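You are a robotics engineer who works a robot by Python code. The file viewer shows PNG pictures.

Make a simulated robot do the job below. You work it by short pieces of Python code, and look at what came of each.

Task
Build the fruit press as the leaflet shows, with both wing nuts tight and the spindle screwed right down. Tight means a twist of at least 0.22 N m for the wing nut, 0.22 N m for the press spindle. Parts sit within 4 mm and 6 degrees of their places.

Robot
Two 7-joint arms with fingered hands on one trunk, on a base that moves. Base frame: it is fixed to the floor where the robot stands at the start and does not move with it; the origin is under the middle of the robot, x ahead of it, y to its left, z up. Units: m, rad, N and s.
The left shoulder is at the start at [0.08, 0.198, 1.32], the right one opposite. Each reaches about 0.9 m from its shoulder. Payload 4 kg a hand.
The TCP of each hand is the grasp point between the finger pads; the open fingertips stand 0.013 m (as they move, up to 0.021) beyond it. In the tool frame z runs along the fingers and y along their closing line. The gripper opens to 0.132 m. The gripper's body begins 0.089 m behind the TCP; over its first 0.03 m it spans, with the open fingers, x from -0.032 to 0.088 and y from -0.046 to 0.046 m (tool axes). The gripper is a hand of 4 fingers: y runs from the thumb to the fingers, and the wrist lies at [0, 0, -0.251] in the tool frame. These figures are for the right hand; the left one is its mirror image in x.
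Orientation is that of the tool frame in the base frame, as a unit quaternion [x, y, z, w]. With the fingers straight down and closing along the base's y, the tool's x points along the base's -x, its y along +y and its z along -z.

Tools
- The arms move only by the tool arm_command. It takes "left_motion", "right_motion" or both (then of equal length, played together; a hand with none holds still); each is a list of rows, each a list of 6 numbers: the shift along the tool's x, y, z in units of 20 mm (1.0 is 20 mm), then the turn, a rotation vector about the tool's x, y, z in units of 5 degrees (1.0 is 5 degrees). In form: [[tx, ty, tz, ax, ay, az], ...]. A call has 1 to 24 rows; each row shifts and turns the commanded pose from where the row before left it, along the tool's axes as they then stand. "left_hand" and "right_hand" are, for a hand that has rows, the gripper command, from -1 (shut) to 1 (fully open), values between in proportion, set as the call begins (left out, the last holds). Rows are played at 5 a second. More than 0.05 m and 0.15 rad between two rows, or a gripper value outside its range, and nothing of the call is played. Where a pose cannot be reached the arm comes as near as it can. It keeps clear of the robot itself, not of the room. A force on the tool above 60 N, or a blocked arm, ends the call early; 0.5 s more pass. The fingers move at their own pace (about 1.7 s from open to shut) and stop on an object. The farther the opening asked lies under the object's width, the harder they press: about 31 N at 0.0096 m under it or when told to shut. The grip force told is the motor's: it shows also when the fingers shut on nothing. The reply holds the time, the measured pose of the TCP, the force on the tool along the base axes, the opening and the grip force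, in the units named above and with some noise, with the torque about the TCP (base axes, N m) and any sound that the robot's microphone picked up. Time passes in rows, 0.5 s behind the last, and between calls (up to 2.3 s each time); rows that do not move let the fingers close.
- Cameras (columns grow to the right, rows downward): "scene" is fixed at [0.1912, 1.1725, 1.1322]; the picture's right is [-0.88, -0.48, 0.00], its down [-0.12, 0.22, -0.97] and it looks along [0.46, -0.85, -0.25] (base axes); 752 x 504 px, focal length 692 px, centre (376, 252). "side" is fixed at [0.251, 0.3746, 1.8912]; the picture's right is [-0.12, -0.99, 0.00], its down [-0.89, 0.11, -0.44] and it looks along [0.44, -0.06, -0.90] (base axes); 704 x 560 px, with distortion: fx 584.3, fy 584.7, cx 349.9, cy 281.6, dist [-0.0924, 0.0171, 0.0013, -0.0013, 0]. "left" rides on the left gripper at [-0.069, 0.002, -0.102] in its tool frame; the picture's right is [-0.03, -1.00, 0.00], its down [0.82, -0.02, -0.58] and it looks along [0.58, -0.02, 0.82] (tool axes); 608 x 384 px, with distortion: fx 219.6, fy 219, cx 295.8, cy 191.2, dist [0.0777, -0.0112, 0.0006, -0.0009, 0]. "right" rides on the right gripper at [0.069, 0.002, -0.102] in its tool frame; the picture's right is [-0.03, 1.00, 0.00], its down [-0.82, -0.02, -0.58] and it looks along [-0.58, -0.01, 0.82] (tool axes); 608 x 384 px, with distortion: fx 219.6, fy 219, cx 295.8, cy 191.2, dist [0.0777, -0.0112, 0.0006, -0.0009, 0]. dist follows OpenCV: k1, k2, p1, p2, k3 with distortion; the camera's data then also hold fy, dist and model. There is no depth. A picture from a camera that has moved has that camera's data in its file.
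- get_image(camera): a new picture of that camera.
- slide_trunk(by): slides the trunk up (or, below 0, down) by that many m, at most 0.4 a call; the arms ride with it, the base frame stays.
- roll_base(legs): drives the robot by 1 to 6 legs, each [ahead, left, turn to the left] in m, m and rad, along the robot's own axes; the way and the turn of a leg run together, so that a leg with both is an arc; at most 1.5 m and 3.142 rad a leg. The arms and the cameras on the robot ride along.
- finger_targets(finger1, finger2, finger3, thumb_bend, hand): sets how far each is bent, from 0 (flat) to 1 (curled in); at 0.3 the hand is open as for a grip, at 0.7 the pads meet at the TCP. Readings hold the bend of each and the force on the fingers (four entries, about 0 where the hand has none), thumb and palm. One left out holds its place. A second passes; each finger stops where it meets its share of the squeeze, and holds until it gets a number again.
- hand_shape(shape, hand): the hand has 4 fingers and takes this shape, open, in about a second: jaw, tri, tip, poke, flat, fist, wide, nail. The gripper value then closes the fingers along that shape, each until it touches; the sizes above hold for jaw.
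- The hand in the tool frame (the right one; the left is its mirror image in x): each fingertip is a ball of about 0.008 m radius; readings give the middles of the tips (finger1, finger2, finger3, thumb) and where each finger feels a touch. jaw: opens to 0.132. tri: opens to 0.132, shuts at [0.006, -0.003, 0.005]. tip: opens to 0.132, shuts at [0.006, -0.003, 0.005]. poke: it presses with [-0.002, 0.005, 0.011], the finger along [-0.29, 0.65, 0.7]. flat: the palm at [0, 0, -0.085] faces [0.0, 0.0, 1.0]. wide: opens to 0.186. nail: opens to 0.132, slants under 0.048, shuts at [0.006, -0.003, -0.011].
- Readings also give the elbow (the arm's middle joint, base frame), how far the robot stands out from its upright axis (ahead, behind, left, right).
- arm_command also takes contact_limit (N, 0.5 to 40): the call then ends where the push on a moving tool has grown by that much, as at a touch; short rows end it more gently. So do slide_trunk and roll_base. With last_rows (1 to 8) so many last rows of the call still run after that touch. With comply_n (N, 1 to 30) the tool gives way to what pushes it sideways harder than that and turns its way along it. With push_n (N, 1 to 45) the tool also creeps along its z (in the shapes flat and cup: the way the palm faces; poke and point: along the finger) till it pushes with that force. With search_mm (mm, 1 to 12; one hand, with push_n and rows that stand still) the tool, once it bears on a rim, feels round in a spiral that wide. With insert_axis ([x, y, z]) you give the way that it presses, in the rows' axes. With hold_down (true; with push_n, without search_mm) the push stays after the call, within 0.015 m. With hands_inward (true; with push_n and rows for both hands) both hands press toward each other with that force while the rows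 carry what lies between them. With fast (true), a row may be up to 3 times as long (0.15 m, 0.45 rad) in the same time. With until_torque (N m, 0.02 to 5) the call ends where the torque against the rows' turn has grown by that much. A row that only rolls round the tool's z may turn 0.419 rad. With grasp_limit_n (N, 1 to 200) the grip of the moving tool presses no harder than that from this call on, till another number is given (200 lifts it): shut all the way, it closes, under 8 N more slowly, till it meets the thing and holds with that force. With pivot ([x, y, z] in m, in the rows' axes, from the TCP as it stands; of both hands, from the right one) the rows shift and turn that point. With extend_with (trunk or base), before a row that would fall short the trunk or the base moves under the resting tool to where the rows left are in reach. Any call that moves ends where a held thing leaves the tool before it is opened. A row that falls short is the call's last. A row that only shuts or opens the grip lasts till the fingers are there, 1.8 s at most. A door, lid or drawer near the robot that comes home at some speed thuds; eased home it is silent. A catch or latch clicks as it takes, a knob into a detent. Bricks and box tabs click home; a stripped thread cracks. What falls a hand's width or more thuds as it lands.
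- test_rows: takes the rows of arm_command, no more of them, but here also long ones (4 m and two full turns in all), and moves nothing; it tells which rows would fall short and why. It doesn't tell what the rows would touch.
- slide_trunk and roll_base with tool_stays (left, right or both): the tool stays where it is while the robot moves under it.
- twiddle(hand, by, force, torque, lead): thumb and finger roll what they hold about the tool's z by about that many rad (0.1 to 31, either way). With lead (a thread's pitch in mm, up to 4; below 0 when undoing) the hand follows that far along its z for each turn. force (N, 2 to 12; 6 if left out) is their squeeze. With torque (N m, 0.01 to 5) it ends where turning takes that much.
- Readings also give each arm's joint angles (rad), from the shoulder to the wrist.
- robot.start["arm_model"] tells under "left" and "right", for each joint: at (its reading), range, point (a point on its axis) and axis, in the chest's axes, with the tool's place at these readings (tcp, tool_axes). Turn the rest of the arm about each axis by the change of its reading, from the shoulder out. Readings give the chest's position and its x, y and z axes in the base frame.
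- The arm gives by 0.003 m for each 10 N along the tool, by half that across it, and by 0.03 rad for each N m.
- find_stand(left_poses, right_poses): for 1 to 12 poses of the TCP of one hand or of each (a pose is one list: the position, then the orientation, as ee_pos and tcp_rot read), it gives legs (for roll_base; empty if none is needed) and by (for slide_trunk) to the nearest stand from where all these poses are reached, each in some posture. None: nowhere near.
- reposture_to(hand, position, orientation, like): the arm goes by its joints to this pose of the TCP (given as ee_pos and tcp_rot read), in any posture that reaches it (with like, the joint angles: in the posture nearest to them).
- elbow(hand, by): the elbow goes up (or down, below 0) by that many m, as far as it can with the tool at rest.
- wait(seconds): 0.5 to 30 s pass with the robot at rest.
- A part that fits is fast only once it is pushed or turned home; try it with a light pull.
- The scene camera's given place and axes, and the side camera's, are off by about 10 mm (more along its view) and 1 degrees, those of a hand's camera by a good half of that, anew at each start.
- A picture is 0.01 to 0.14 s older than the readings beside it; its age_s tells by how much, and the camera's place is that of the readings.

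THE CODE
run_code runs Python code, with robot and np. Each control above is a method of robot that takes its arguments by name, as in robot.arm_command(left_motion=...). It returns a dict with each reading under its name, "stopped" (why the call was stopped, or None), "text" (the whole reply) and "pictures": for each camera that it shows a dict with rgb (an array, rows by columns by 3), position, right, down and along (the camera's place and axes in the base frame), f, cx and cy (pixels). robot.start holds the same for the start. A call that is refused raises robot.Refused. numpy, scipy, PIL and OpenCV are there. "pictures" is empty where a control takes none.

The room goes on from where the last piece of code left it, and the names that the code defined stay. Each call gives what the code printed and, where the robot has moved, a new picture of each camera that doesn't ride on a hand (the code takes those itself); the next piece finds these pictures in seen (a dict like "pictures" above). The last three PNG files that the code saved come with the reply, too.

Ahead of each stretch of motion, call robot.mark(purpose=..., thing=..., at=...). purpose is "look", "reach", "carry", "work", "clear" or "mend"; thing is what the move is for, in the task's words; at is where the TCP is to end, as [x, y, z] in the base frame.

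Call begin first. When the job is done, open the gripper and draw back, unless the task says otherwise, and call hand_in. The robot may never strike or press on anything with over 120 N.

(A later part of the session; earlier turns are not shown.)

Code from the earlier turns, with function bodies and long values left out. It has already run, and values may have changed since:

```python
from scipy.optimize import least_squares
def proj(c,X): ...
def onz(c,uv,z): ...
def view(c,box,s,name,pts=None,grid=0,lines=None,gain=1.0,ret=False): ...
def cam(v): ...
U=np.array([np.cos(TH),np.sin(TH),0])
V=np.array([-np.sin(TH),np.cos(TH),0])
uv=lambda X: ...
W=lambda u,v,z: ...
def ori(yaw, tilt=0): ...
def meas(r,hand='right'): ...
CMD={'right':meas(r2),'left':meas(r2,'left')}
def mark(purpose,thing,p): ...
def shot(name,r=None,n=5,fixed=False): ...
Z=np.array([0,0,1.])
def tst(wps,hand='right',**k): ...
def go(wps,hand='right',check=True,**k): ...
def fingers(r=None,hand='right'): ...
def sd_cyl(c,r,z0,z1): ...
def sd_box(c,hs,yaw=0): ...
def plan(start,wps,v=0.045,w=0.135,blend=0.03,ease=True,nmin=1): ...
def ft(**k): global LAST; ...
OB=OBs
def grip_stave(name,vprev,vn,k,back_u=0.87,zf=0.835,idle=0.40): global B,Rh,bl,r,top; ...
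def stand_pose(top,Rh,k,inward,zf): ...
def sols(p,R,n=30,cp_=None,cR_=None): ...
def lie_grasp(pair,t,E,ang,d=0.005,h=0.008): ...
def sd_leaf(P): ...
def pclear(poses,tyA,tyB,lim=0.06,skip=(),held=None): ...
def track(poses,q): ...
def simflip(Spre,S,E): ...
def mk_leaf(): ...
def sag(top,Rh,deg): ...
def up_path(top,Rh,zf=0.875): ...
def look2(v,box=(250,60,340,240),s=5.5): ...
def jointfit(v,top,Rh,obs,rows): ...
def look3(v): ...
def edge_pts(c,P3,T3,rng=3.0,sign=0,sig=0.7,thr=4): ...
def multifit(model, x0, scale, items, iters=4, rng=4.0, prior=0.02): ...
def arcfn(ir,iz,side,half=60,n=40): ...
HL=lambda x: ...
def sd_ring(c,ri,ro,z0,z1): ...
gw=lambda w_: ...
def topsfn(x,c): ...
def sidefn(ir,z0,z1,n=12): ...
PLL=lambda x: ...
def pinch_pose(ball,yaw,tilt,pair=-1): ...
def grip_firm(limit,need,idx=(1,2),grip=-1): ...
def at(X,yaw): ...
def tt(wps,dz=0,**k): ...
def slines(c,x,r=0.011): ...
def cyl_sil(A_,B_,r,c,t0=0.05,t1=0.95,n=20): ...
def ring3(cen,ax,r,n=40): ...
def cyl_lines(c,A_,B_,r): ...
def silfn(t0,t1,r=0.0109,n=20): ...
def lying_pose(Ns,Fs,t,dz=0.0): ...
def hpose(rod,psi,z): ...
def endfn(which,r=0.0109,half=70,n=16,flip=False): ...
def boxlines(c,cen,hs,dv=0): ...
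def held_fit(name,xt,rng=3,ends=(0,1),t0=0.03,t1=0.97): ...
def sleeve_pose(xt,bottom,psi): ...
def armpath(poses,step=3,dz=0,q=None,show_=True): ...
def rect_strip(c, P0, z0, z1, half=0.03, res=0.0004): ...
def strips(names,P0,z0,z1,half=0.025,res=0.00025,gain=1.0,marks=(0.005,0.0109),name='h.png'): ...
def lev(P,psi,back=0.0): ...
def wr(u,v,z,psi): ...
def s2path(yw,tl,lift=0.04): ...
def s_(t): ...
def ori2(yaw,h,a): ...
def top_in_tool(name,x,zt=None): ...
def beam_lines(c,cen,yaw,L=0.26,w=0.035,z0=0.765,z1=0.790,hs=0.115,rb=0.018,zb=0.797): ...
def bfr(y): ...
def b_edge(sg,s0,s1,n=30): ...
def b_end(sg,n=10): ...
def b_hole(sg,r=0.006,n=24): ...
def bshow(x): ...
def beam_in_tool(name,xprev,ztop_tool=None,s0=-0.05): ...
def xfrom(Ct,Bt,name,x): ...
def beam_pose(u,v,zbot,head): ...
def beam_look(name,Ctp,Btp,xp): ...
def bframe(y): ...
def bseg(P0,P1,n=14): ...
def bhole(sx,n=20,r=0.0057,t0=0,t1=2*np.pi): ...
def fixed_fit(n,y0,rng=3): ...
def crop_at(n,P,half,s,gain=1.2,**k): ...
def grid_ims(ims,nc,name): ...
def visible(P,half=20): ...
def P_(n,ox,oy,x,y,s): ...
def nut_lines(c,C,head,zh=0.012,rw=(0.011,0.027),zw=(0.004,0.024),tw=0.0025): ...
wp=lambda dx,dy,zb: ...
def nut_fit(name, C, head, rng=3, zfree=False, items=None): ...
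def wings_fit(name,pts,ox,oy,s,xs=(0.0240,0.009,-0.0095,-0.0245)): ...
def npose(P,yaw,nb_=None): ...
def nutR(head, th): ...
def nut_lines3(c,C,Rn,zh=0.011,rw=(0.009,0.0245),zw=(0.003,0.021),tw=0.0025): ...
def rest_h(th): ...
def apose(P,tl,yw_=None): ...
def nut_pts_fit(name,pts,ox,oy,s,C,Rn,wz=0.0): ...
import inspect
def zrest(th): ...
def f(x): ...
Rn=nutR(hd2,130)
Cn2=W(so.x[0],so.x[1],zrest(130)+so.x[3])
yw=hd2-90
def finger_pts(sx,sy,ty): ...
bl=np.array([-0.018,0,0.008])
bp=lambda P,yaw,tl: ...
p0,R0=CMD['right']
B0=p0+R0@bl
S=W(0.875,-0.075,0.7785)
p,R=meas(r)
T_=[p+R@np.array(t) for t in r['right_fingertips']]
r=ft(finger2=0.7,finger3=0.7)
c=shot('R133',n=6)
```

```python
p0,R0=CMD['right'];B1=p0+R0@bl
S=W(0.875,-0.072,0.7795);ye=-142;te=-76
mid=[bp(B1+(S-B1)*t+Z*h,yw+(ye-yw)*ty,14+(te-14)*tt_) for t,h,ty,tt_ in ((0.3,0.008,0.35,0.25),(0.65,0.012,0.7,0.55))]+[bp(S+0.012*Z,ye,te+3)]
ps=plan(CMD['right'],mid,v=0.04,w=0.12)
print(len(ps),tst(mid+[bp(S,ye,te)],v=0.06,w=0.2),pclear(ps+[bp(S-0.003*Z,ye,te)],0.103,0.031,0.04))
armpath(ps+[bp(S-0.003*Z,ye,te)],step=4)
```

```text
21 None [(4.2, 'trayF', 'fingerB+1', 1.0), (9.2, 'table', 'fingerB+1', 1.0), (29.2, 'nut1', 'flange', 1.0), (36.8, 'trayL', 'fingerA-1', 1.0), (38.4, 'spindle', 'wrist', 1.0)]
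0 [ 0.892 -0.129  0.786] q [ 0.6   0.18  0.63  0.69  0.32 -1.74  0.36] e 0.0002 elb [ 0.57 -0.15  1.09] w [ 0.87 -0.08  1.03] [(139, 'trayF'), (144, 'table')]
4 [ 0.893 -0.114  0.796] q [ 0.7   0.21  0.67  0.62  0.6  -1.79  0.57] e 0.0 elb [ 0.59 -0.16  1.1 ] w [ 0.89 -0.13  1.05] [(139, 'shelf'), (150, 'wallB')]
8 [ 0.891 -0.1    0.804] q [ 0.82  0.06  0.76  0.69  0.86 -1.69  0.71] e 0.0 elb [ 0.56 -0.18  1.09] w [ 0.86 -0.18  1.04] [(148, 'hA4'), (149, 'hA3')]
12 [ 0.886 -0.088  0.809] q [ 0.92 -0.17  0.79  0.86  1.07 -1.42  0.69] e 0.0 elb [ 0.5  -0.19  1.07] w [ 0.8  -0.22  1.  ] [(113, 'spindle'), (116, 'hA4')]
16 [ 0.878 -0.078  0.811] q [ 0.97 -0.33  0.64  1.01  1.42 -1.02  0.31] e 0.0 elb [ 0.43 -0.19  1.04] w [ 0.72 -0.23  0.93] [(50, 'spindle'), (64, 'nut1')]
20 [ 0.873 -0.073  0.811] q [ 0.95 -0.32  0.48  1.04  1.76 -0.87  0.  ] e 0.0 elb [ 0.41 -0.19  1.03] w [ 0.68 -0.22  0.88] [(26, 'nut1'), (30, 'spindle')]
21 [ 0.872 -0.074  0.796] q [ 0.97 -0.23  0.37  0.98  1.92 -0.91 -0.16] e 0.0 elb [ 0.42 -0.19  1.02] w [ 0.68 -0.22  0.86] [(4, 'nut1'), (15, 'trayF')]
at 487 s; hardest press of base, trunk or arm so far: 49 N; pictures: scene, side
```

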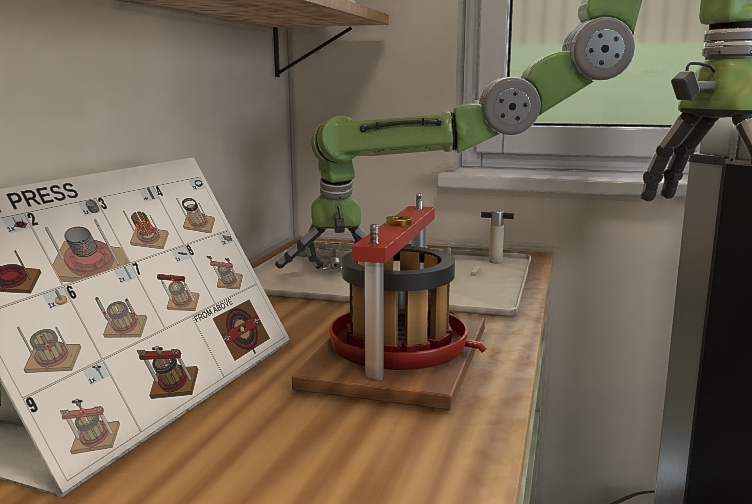

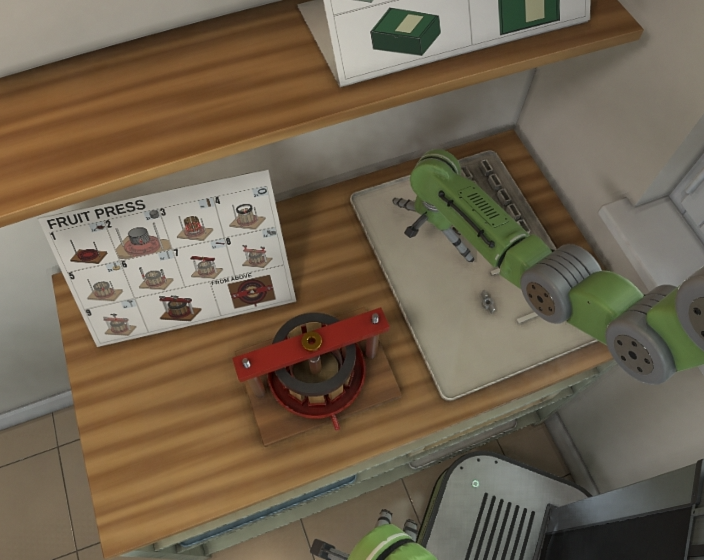

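```python
cd=cam('R127D')
for q_ in ((490,273),(511,266),(517,321),(538,314)): print(uv(onz(cd,q_,0.772)).round(3))
g=np.array([[u_,v_,0.77] for u_ in np.arange(0.55,1.05,0.005) for v_ in np.arange(-0.4,0.05,0.005)])
for n in ('peg1','peg2','nut1'): d=OB[n](g);print(n,g[d.argmin()],d.min())
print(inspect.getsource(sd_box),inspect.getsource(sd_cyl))
view(cam('R127S'),(420,230,540,320),8,'a.png',gain=1.2)
```

```text
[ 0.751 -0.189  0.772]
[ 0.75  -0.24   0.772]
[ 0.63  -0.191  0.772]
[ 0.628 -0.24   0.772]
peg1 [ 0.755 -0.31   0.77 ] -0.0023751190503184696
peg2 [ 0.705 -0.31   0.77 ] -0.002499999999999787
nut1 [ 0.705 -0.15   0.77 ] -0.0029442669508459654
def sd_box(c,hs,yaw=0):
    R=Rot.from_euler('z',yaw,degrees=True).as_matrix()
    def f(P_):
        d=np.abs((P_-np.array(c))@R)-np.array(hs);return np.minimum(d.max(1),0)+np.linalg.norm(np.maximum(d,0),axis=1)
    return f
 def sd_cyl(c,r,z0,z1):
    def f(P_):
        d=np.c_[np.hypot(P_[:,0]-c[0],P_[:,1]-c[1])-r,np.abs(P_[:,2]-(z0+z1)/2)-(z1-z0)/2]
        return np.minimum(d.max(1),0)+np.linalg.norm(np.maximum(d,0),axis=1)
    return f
at 487 s; hardest press of base, trunk or arm so far: 49 N; pictures: a.png
```

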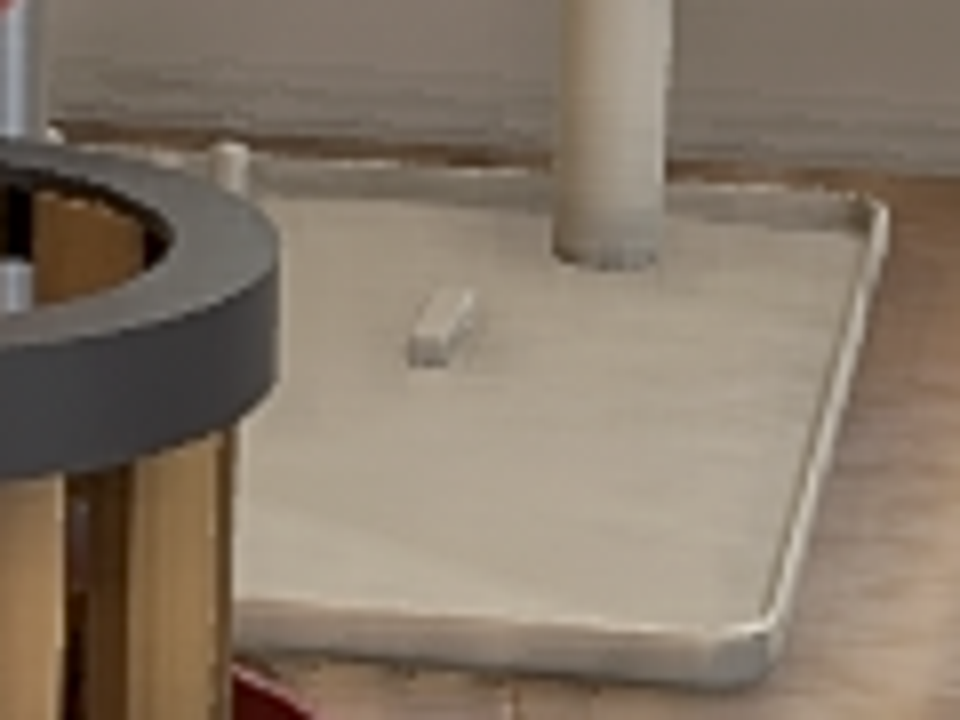

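```python
OB['rest1']=sd_box((0.7505,-0.2145,0.770),(0.006,0.027,0.005));OB['rest2']=sd_box((0.629,-0.2155,0.770),(0.006,0.027,0.005))
S=W(0.888,-0.066,0.7795);ye=-142;te=-76
mid=[bp(B1+(S-B1)*t+Z*h,yw+(ye-yw)*ty,14+(te-14)*tt_) for t,h,ty,tt_ in ((0.3,0.008,0.35,0.25),(0.65,0.012,0.7,0.55))]+[bp(S+0.010*Z,ye,te+2)]
ps=plan(CMD['right'],mid,v=0.04,w=0.115)
print(len(ps),pclear(ps+[bp(S-0.003*Z,ye,te)],0.103,0.031,0.05))
mark('mend','wing nut',bp(S,ye,te)[0])
r=go(mid,v=0.04,w=0.115,contact_limit=None) if False else go(mid,v=0.04,w=0.115);fingers()
c=shot('R134',n=6,fixed=True)
view(c,(200,150,400,290),6,'a.png',gain=1.3)
p,R=meas(r);Bn=p+R@bl
grid_ims([crop_at('R134S',Bn,30,10,gain=1.3),crop_at('R134S',Bn+W(-0.08,-0.06,0.02),75,4,gain=1.3)],2,'b.png')
```

```text
22 [(4.2, 'trayF', 'fingerB+1', 1.0), (9.2, 'table', 'fingerB+1', 1.0), (31.5, 'rest1', 'flange', 1.0), (34.0, 'nut1', 'flange', 1.0), (35.3, 'trayL', 'fingerA-1', 1.0), (48.4, 'rest2', 'wrist', 1.0)]
t 491.5 stop None uvz [ 0.8865 -0.0661  0.8079] F [0.1, 0.2, 0.0] T [0.0, 0.01, 0.01] w 0.1942 g 2.5 q [0.925, -0.244, 0.421, 1.016, 1.798, -0.843, -0.045]
  err mm [ 0.7  1.5 -1.1] deg [-0.15 -0.26 -0.08] {"right joints allow a turn about the tool's z of": [3.491, -2.967], 'hardest press of base, trunk or arm so far': '49 N', 'stops so far': 1}
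  bend [0.0, 0.56, 0.54, 0.12] forces [0.0, 2.9, 2.8, 0.0, 0.0, 0.0] tips [[0.0176, 0.1078, -0.0159], [-0.0182, 0.0291, 0.0075], [-0.0181, -0.0333, 0.0088], [0.0177, -0.1029, -0.0122]] touch [None, [-0.0177, 0.0249, 0.0084], [-0.0176, -0.0264, 0.0095], None]
at 491 s; hardest press of base, trunk or arm so far: 49 N; pictures: scene, side, a.png, b.png
```

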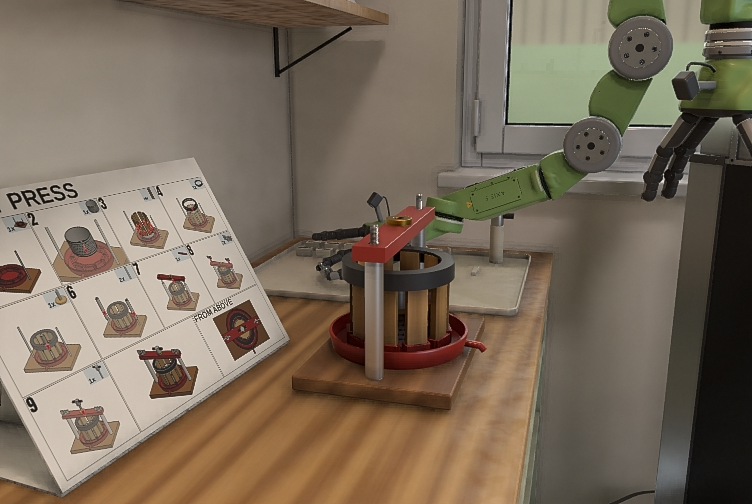

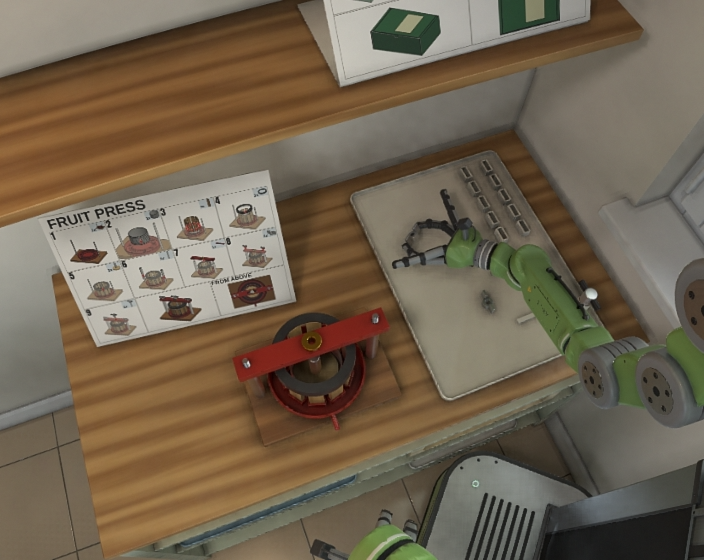

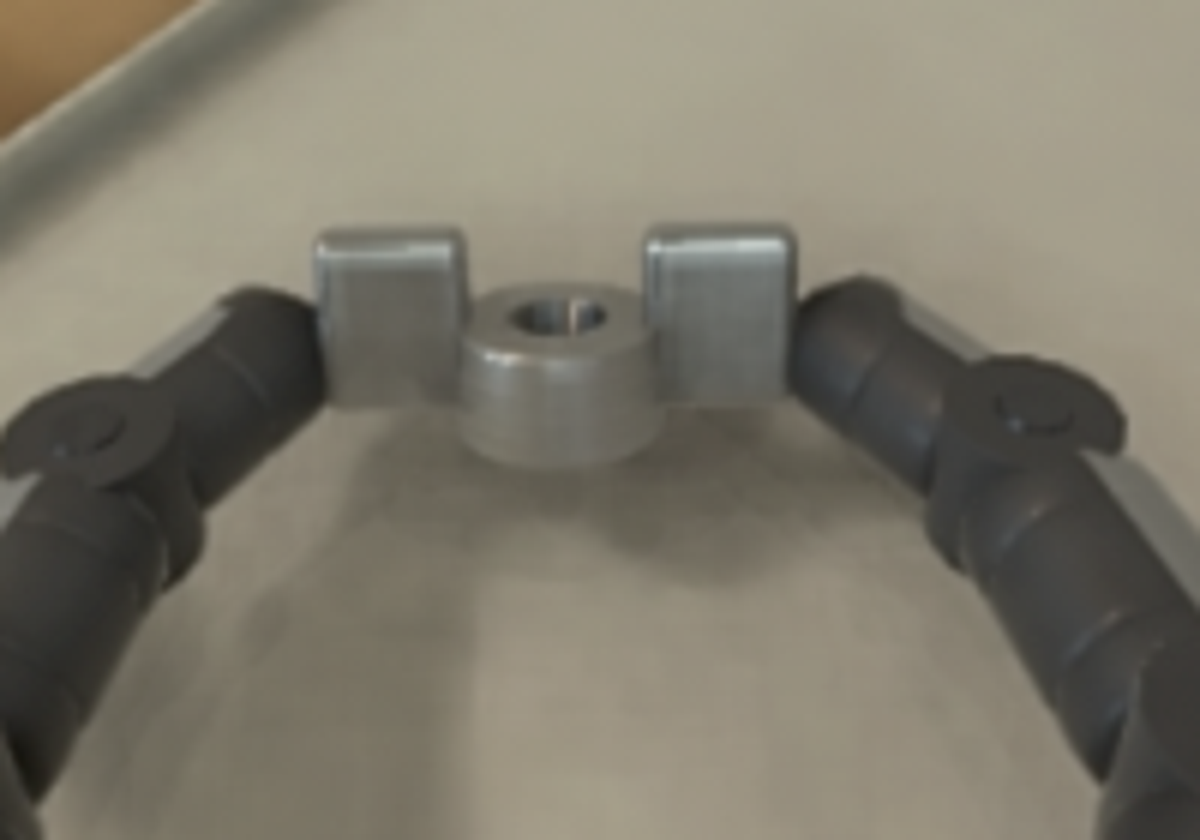

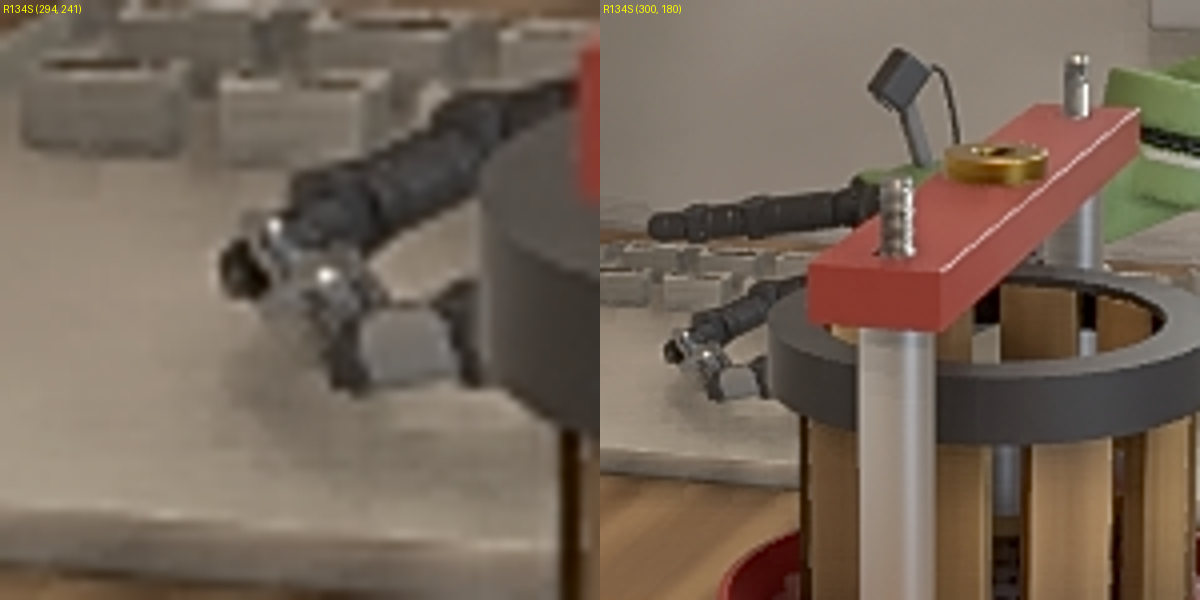

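```python
dw=np.cos(np.radians(ye))*U+np.sin(np.radians(ye))*V
r=go([bp(S+0.0005*Z,ye,te),bp(S-0.0022*Z+0.003*dw,ye,te)],v=0.003,w=0.02,blend=0.001,contact_limit=2.5,hold=2);fingers()
c=shot('R135',n=6)
view(c,(200,150,400,290),6,'a.png',gain=1.3)
p,R=meas(r);print([uv(p+R@np.array(t)).round(4) for t in r['right_fingertips']])
```

```text
t 493.6 stop None uvz [ 0.8842 -0.0676  0.7956] F [-0.1, 0.5, -0.7] T [-0.02, 0.02, 0.0] w 0.1942 g 3.0 q [0.939, -0.187, 0.342, 0.972, 1.923, -0.88, -0.169]
  err mm [ 1.3  2.4 -1.1] deg [-0.06 -0.39  0.06] {'right_mean force': [0.35, -0.59, -0.01], "right joints allow a turn about the tool's z of": [3.491, -2.793], 'hardest press of base, trunk or arm so far': '49 N', 'stops so far': 1}
  bend [0.0, 0.56, 0.54, 0.12] forces [0.0, 2.8, 2.8, 0.0, 0.0, 0.1] tips [[0.0176, 0.1078, -0.0159], [-0.0182, 0.0291, 0.0075], [-0.0181, -0.0333, 0.0088], [0.0177, -0.1029, -0.0122]] touch [None, [-0.0175, 0.0237, 0.0083], [-0.0183, -0.0252, 0.0086], None]
[array([ 0.9418, -0.1593,  0.817 ]), array([ 0.9046, -0.0887,  0.7763]), array([ 0.8671, -0.0388,  0.7758]), array([0.8147, 0.0088, 0.8152])]
at 494 s; hardest press of base, trunk or arm so far: 49 N; pictures: scene, side, a.png
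```

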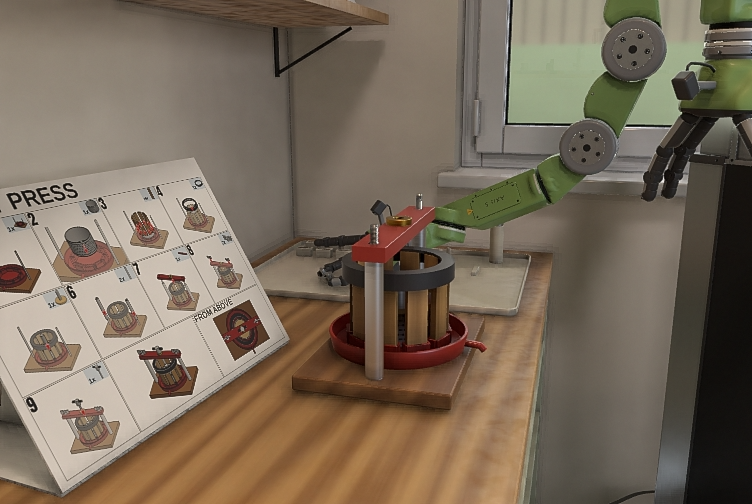

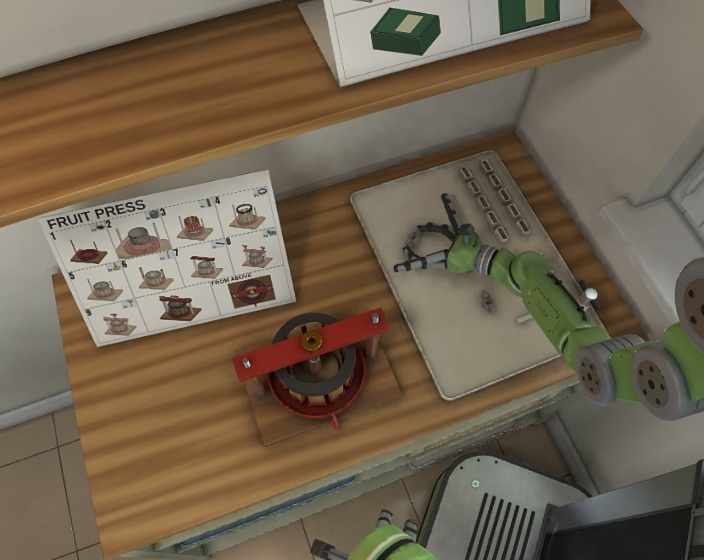

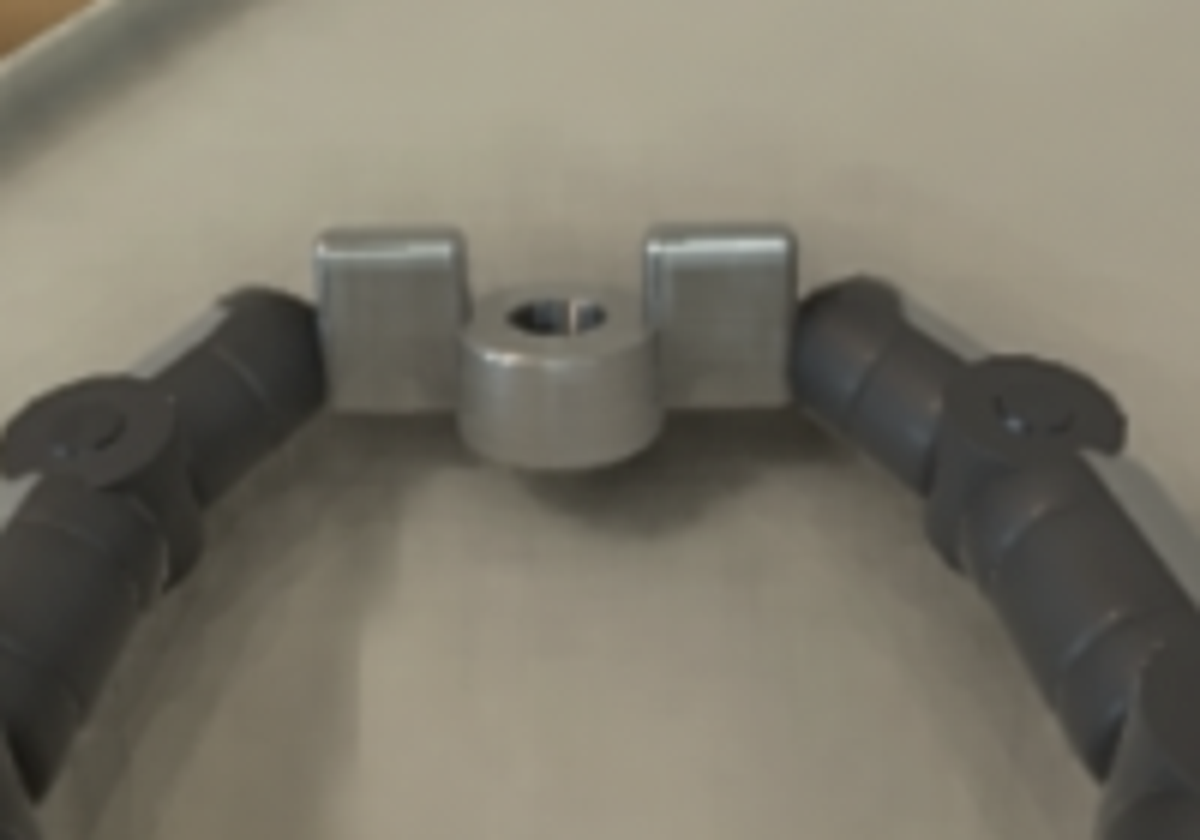

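```python
r=go([bp(S-0.0042*Z+0.006*dw,ye,te)],v=0.0012,w=0.02,contact_limit=2.5,hold=2,ease=False,nmin=3);fingers()
c=shot('R136',n=6)
view(c,(200,150,400,290),6,'a.png',gain=1.3)
p,R=meas(r);print([uv(p+R@np.array(t)).round(4) for t in r['right_fingertips']])
```

```text
t 495.0 stop None uvz [ 0.8803 -0.0697  0.7947] F [-0.6, 0.0, 0.8] T [0.0, -0.02, 0.04] w 0.1942 g 3.3 q [0.942, -0.188, 0.337, 0.97, 1.932, -0.885, -0.178]
  err mm [-0.3  2.1 -0. ] deg [-0.06 -0.39  0.06] {'right_mean force': [-0.52, 0.1, 0.24], "right joints allow a turn about the tool's z of": [3.491, -2.793], 'hardest press of base, trunk or arm so far': '49 N', 'stops so far': 1}
  bend [0.0, 0.56, 0.54, 0.12] forces [0.0, 2.9, 2.7, 0.0, 0.1, 0.0] tips [[0.0176, 0.1078, -0.0159], [-0.0182, 0.0291, 0.0075], [-0.0181, -0.0333, 0.0088], [0.0177, -0.1029, -0.0122]] touch [None, [-0.0181, 0.0239, 0.0075], [-0.0174, -0.0259, 0.0085], None]
[array([ 0.9378, -0.1615,  0.8161]), array([ 0.9006, -0.0909,  0.7754]), array([ 0.8631, -0.041 ,  0.7749]), array([0.8107, 0.0067, 0.8143])]
at 495 s; hardest press of base, trunk or arm so far: 49 N; pictures: scene, side, a.png
```

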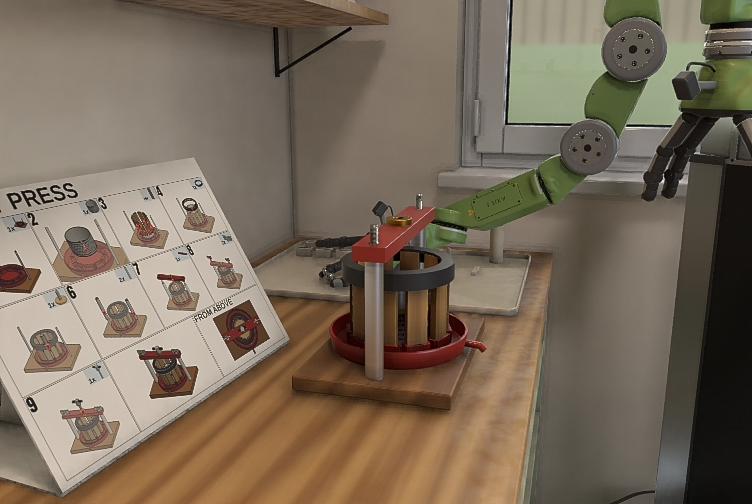

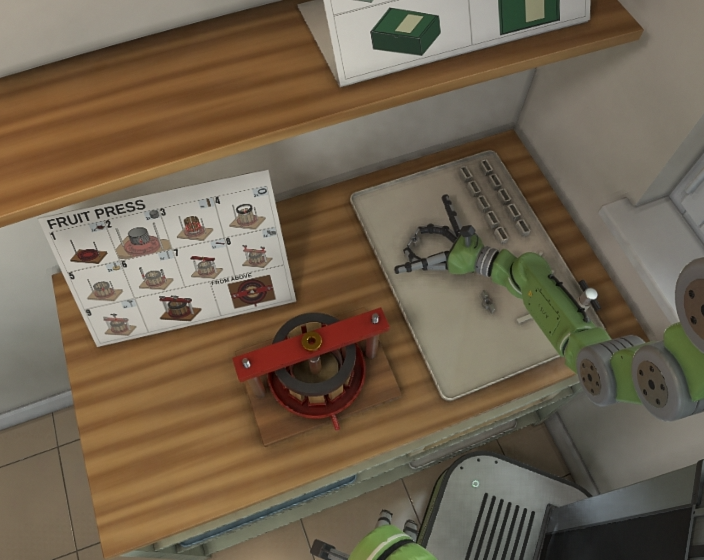

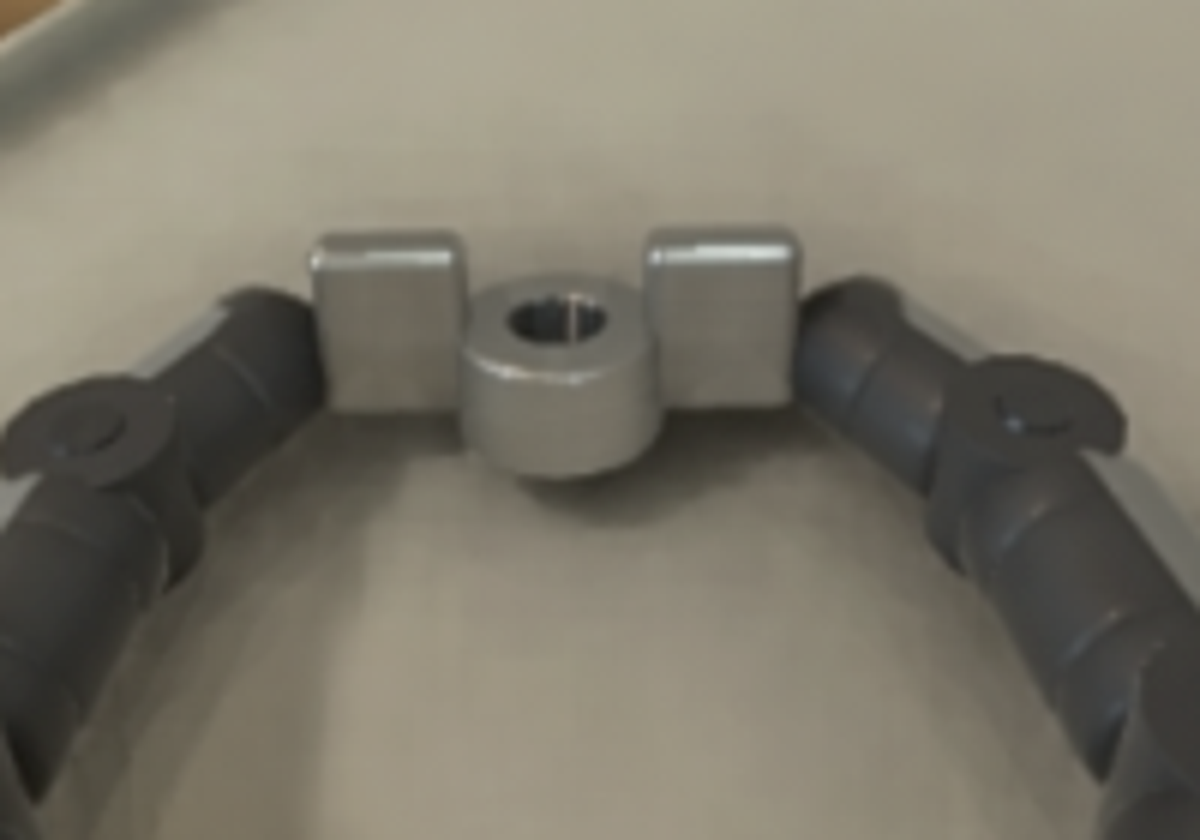

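```python
r=ft(finger2=0.46,finger3=0.44)
c=shot('R137',n=6,fixed=True)
view(c,(200,150,400,290),6,'a.png',gain=1.3)
```

```text
t 496.3 stop None uvz [ 0.8804 -0.0695  0.7945] F [-0.3, -0.8, 1.0] T [0.0, 0.02, 0.01] w 0.1943 g 0.1 q [0.942, -0.188, 0.337, 0.97, 1.93, -0.885, -0.18]
  bend [0.0, 0.49, 0.48, 0.11] forces [0.0, 0.0, 0.0, 0.0, 0.0, 0.0] tips [[0.0176, 0.1078, -0.0159], [-0.0177, 0.0418, 0.0075], [-0.0177, -0.0439, 0.0081], [0.0177, -0.1029, -0.0122]] touch None
at 496 s; hardest press of base, trunk or arm so far: 49 N; pictures: scene, side, a.png
```

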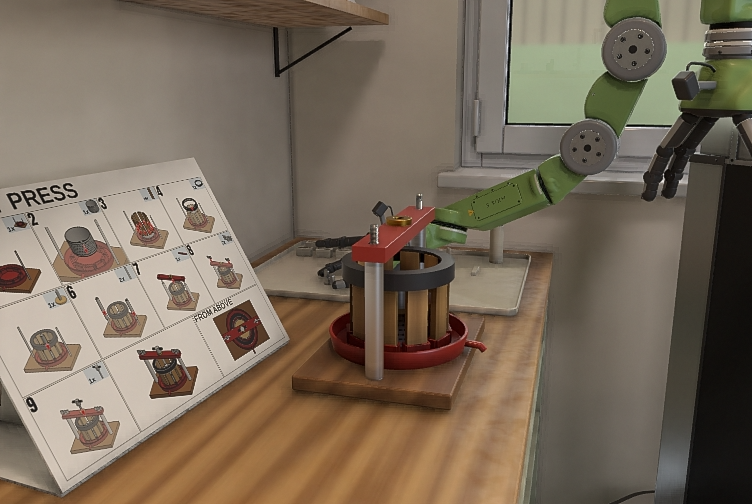

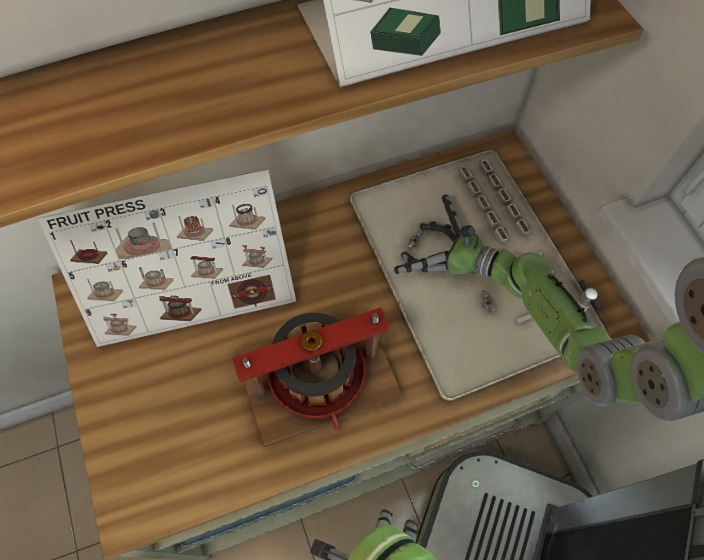

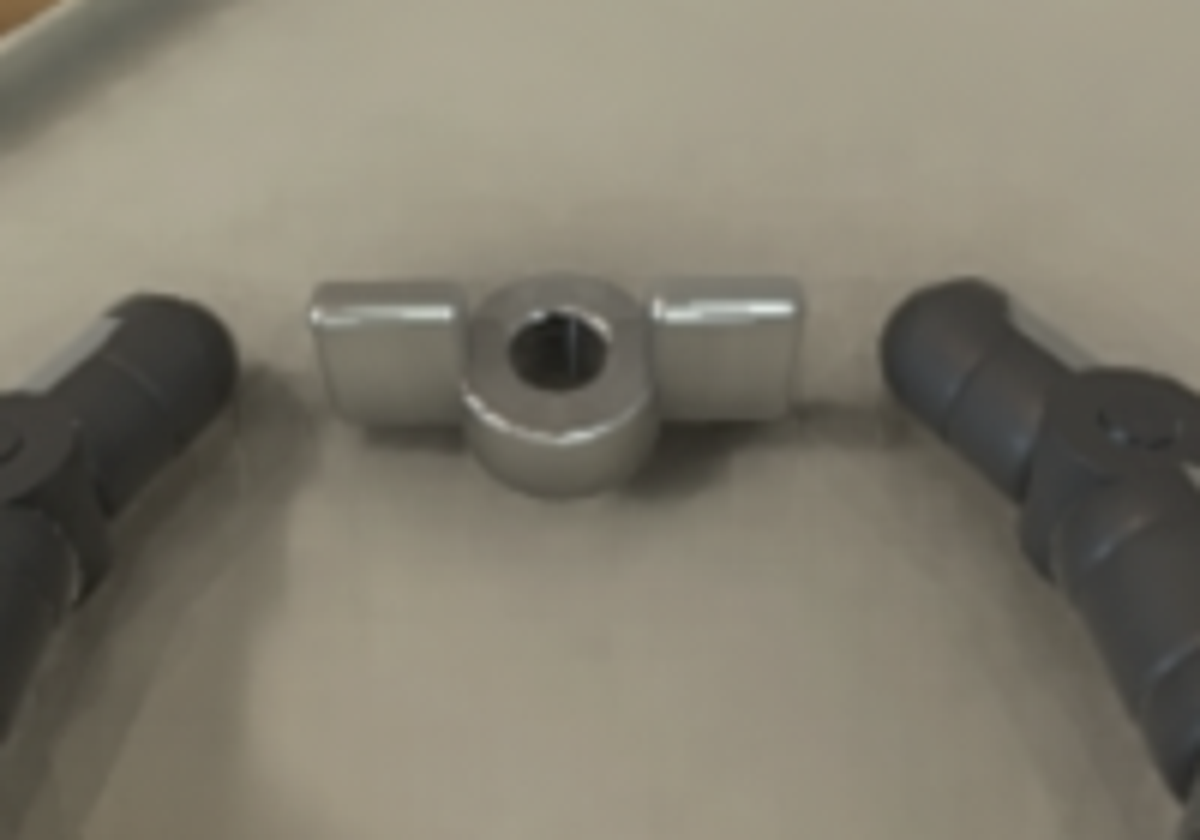

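```python
c=cam('R137')
px=lambda a,b:(200+a/6-0.5,150+b/6-0.5)
obs=np.array([px(558,350),px(310,302),px(807,298),px(560,497)])
M=np.array([(0,0,0.012),(-0.0245,0,0.021),(0.0245,0,0.021),(0,-0.011,0.0003)])
def f(x):
    R_=nutR(x[2],0);C=W(x[0],x[1],0.765+x[3])
    return np.r_[(proj(c,C+M@R_.T)-obs).ravel(),x[3]*700]
so=least_squares(f,[0.88,-0.066,-52,0],x_scale=[.001,.001,1,.001]);print(so.x,so.fun.round(1))
Cn2=W(so.x[0],so.x[1],0.765+so.x[3]);hd2=so.x[2];Rn=nutR(hd2,0)
view(c,(235,180,355,250),10,'a.png',gain=1.3,lines=nut_lines3(c,Cn2,Rn,zh=0.012))
OB['nut2']=sd_box((so.x[0],so.x[1],0.7755),(0.025,0.006,0.0105),hd2)
p0,R0=CMD['right'];B0=p0+R0@bl
top=W(so.x[0],so.x[1],0.812)
wp=[bp(B0+0.03*Z+0.002*dw,ye,-70),(top+0.02*Z,ori(-105,-32)),(top,ori(hd2,0))]
ps=plan(CMD['right'],wp,v=0.04,w=0.135);print(len(ps),tst(wp),pclear(ps,0.10,0.043,0.03),pclear(ps[4:],0.027,0.027,0.03));armpath(ps,4)
```

```text
[  0.8811  -0.0664 -52.9484   0.0004] [ 0.2  0.2  0.3 -0.4 -0.7 -0.3  0.2  0.6  0.3]
19 None [(6.5, 'nut2', 'fingerB-1', 0.0), (16.7, 'trayF', 'fingerB+1', 0.0), (21.7, 'table', 'fingerB+1', 0.0)] [(17.4, 'nut2', 'fingerB-1', 0.0)]
0 [ 0.881 -0.072  0.808] q [ 0.94 -0.27  0.44  1.03  1.76 -0.86 -0.  ] e 0.0 elb [ 0.42 -0.19  1.02] w [ 0.69 -0.22  0.88] [(24, 'nut1'), (26, 'rest1')]
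4 [ 0.881 -0.069  0.828] q [ 0.94 -0.28  0.73  1.01  1.25 -1.26  0.53] e 0.0 elb [ 0.46 -0.19  1.05] w [ 0.76 -0.23  0.98] [(89, 'spindle'), (105, 'rest1')]
8 [ 0.881 -0.067  0.83 ] q [ 0.84 -0.01  0.79  0.77  1.07 -1.73  0.72] e 0.0 elb [ 0.54 -0.19  1.08] w [ 0.85 -0.19  1.04] [(144, 'shelf'), (148, 'spindle')]
12 [ 0.881 -0.066  0.822] q [ 0.72  0.15  0.72  0.71  0.87 -1.87  0.48] e 0.0 elb [ 0.58 -0.17  1.1 ] w [ 0.88 -0.14  1.06] [(124, 'shelf'), (152, 'nut2')]
16 [ 0.881 -0.066  0.814] q [ 0.6   0.22  0.64  0.71  0.66 -1.91  0.26] e 0.0 elb [ 0.59 -0.14  1.1 ] w [ 0.88 -0.08  1.06] [(123, 'shelf'), (149, 'nut2')]
18 [ 0.881 -0.066  0.812] q [ 0.58  0.23  0.63  0.71  0.61 -1.91  0.21] e 0.0001 elb [ 0.59 -0.14  1.1 ] w [ 0.88 -0.07  1.06] [(125, 'shelf'), (147, 'nut2')]
at 496 s; hardest press of base, trunk or arm so far: 49 N; pictures: scene, side, a.png
```

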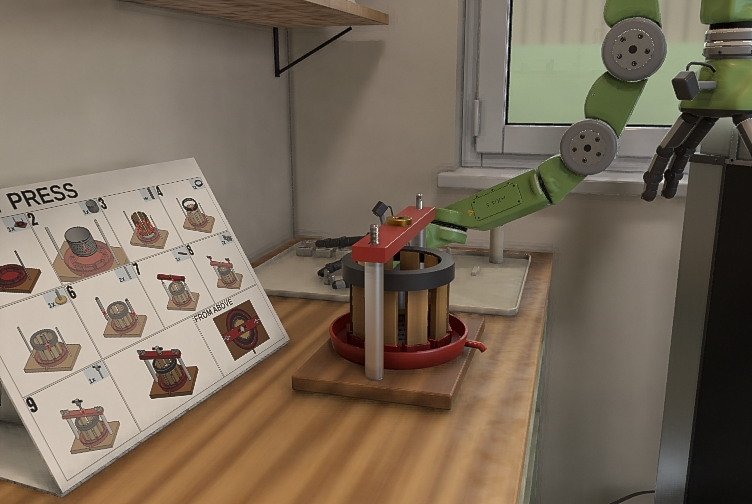

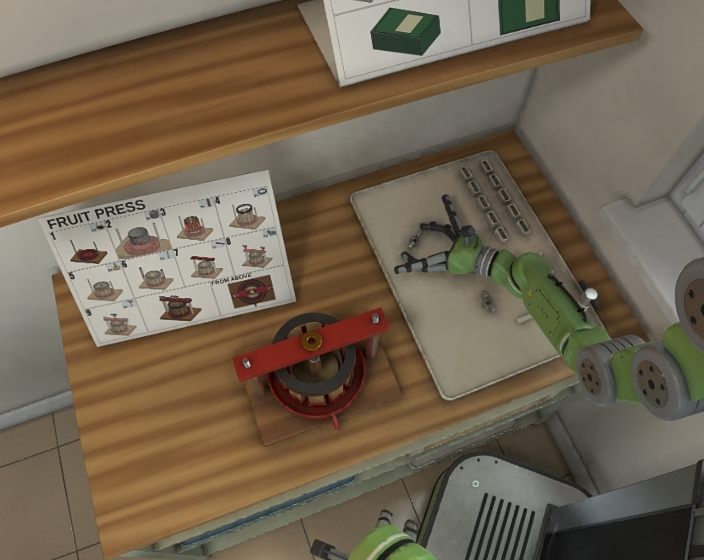

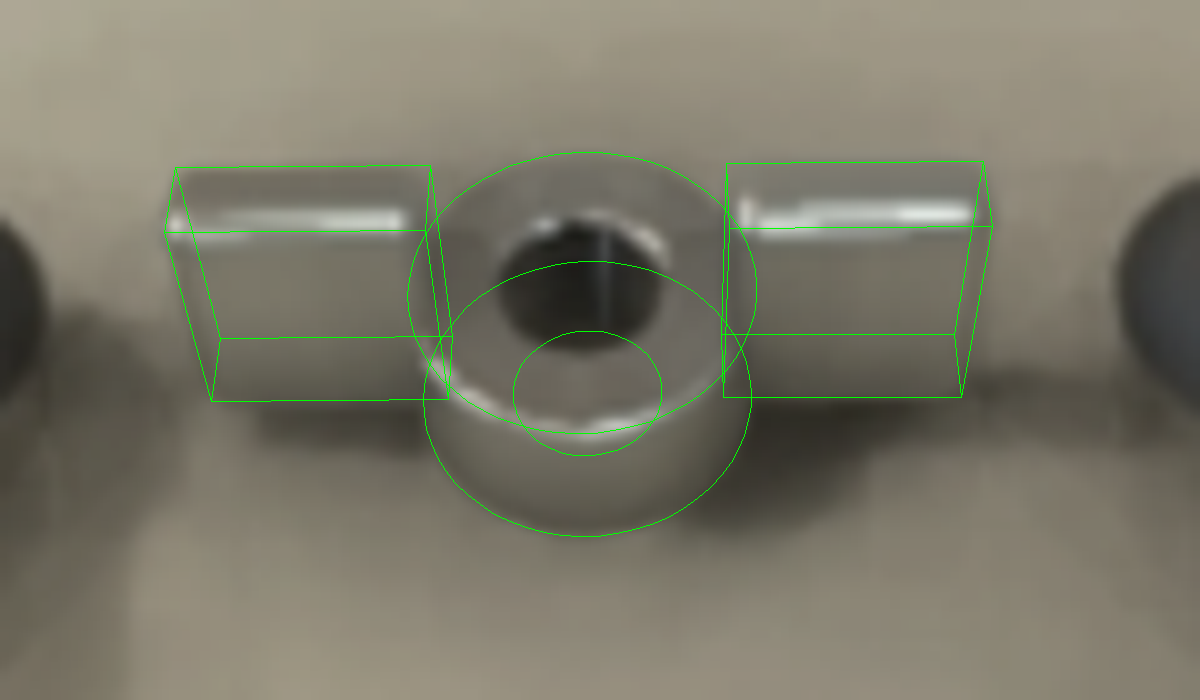

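```python
mark('reach','wing nut',W(0.8811,-0.0664,0.785))
r=go(wp,v=0.04,w=0.135,grip=gw(0.076),grasp_limit_n=14);fingers()
c=shot('R138',n=6,fixed=True)
view(c,(220,110,380,250),6,'a.png',gain=1.3,lines=nut_lines3(c,Cn2,Rn,zh=0.012))
```

```text
t 500.6 stop None uvz [ 0.882  -0.0646  0.8109] F [0.1, -0.7, 0.0] T [0.01, 0.03, 0.01] w 0.0758 g 0.1 q [0.578, 0.213, 0.654, 0.702, 0.613, -1.902, 0.213]
  err mm [ 0.9  1.8 -1.1] deg [ 0.03 -0.16  0.01] {"right joints allow a turn about the tool's z of": [2.793, -3.316], 'hardest press of base, trunk or arm so far': '49 N', 'stops so far': 1}
  bend [0.47, 0.47, 0.47, 0.47] forces [0.0, 0.0, 0.0, 0.1, 0.1, 0.0] tips [[0.018, 0.046, 0.005], [-0.0182, 0.0463, 0.0052], [-0.0186, -0.0461, 0.0044], [0.0183, -0.0458, 0.0048]] touch None
at 501 s; hardest press of base, trunk or arm so far: 49 N; pictures: scene, side, a.png
```

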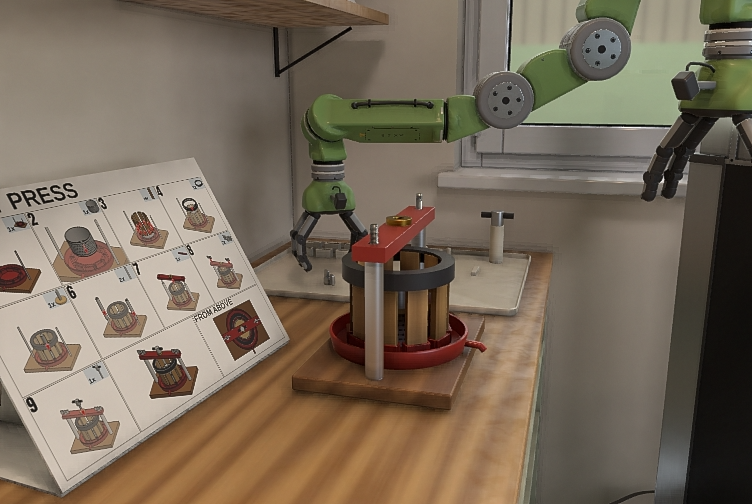

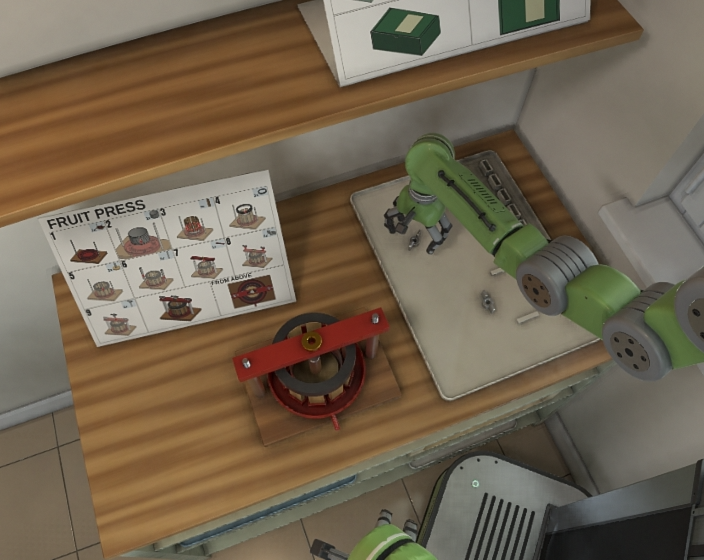

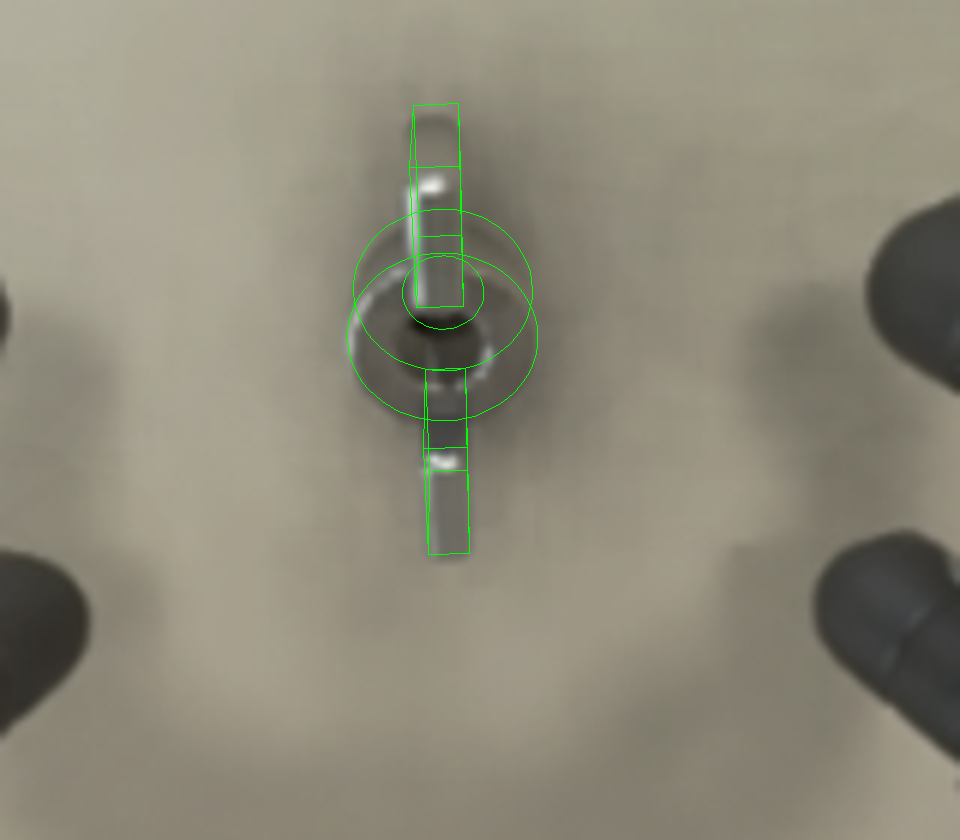

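```python
G=W(0.8813,-0.0692,0.7848)
r=go([(G,ori(hd2,0))],v=0.02,grip=gw(0.026),contact_limit=4,hold=1);fingers()
c=shot('R139',n=6)
p,R=meas(r)
view(c,(220,120,380,270),6,'a.png',gain=1.3,lines=nut_lines3(c,W(0.8817,-0.0672,0.7654),Rn,zh=0.012),pts=proj(c,np.array([p+R@np.array(t) for t in r['right_fingertips']])))
```

```text
t 502.4 stop None uvz [ 0.8832 -0.0677  0.7833] F [-0.1, 0.9, -0.2] T [0.03, 0.0, -0.02] w 0.0263 g 0.1 q [0.585, 0.257, 0.569, 0.668, 0.564, -1.798, 0.157]
  err mm [ 1.9  1.5 -1.5] deg [ 0.03 -0.16  0.01] {"right joints allow a turn about the tool's z of": [2.967, -3.142], 'hardest press of base, trunk or arm so far': '49 N', 'stops so far': 1}
  bend [0.62, 0.62, 0.63, 0.62] forces [0.0, 0.0, 0.1, 0.1, 0.2, 0.1] tips [[0.0176, 0.0203, 0.0051], [-0.0172, 0.0204, 0.0054], [-0.0184, -0.0193, 0.0054], [0.0178, -0.0206, 0.0049]] touch None
at 502 s; hardest press of base, trunk or arm so far: 49 N; pictures: scene, side, a.png
```

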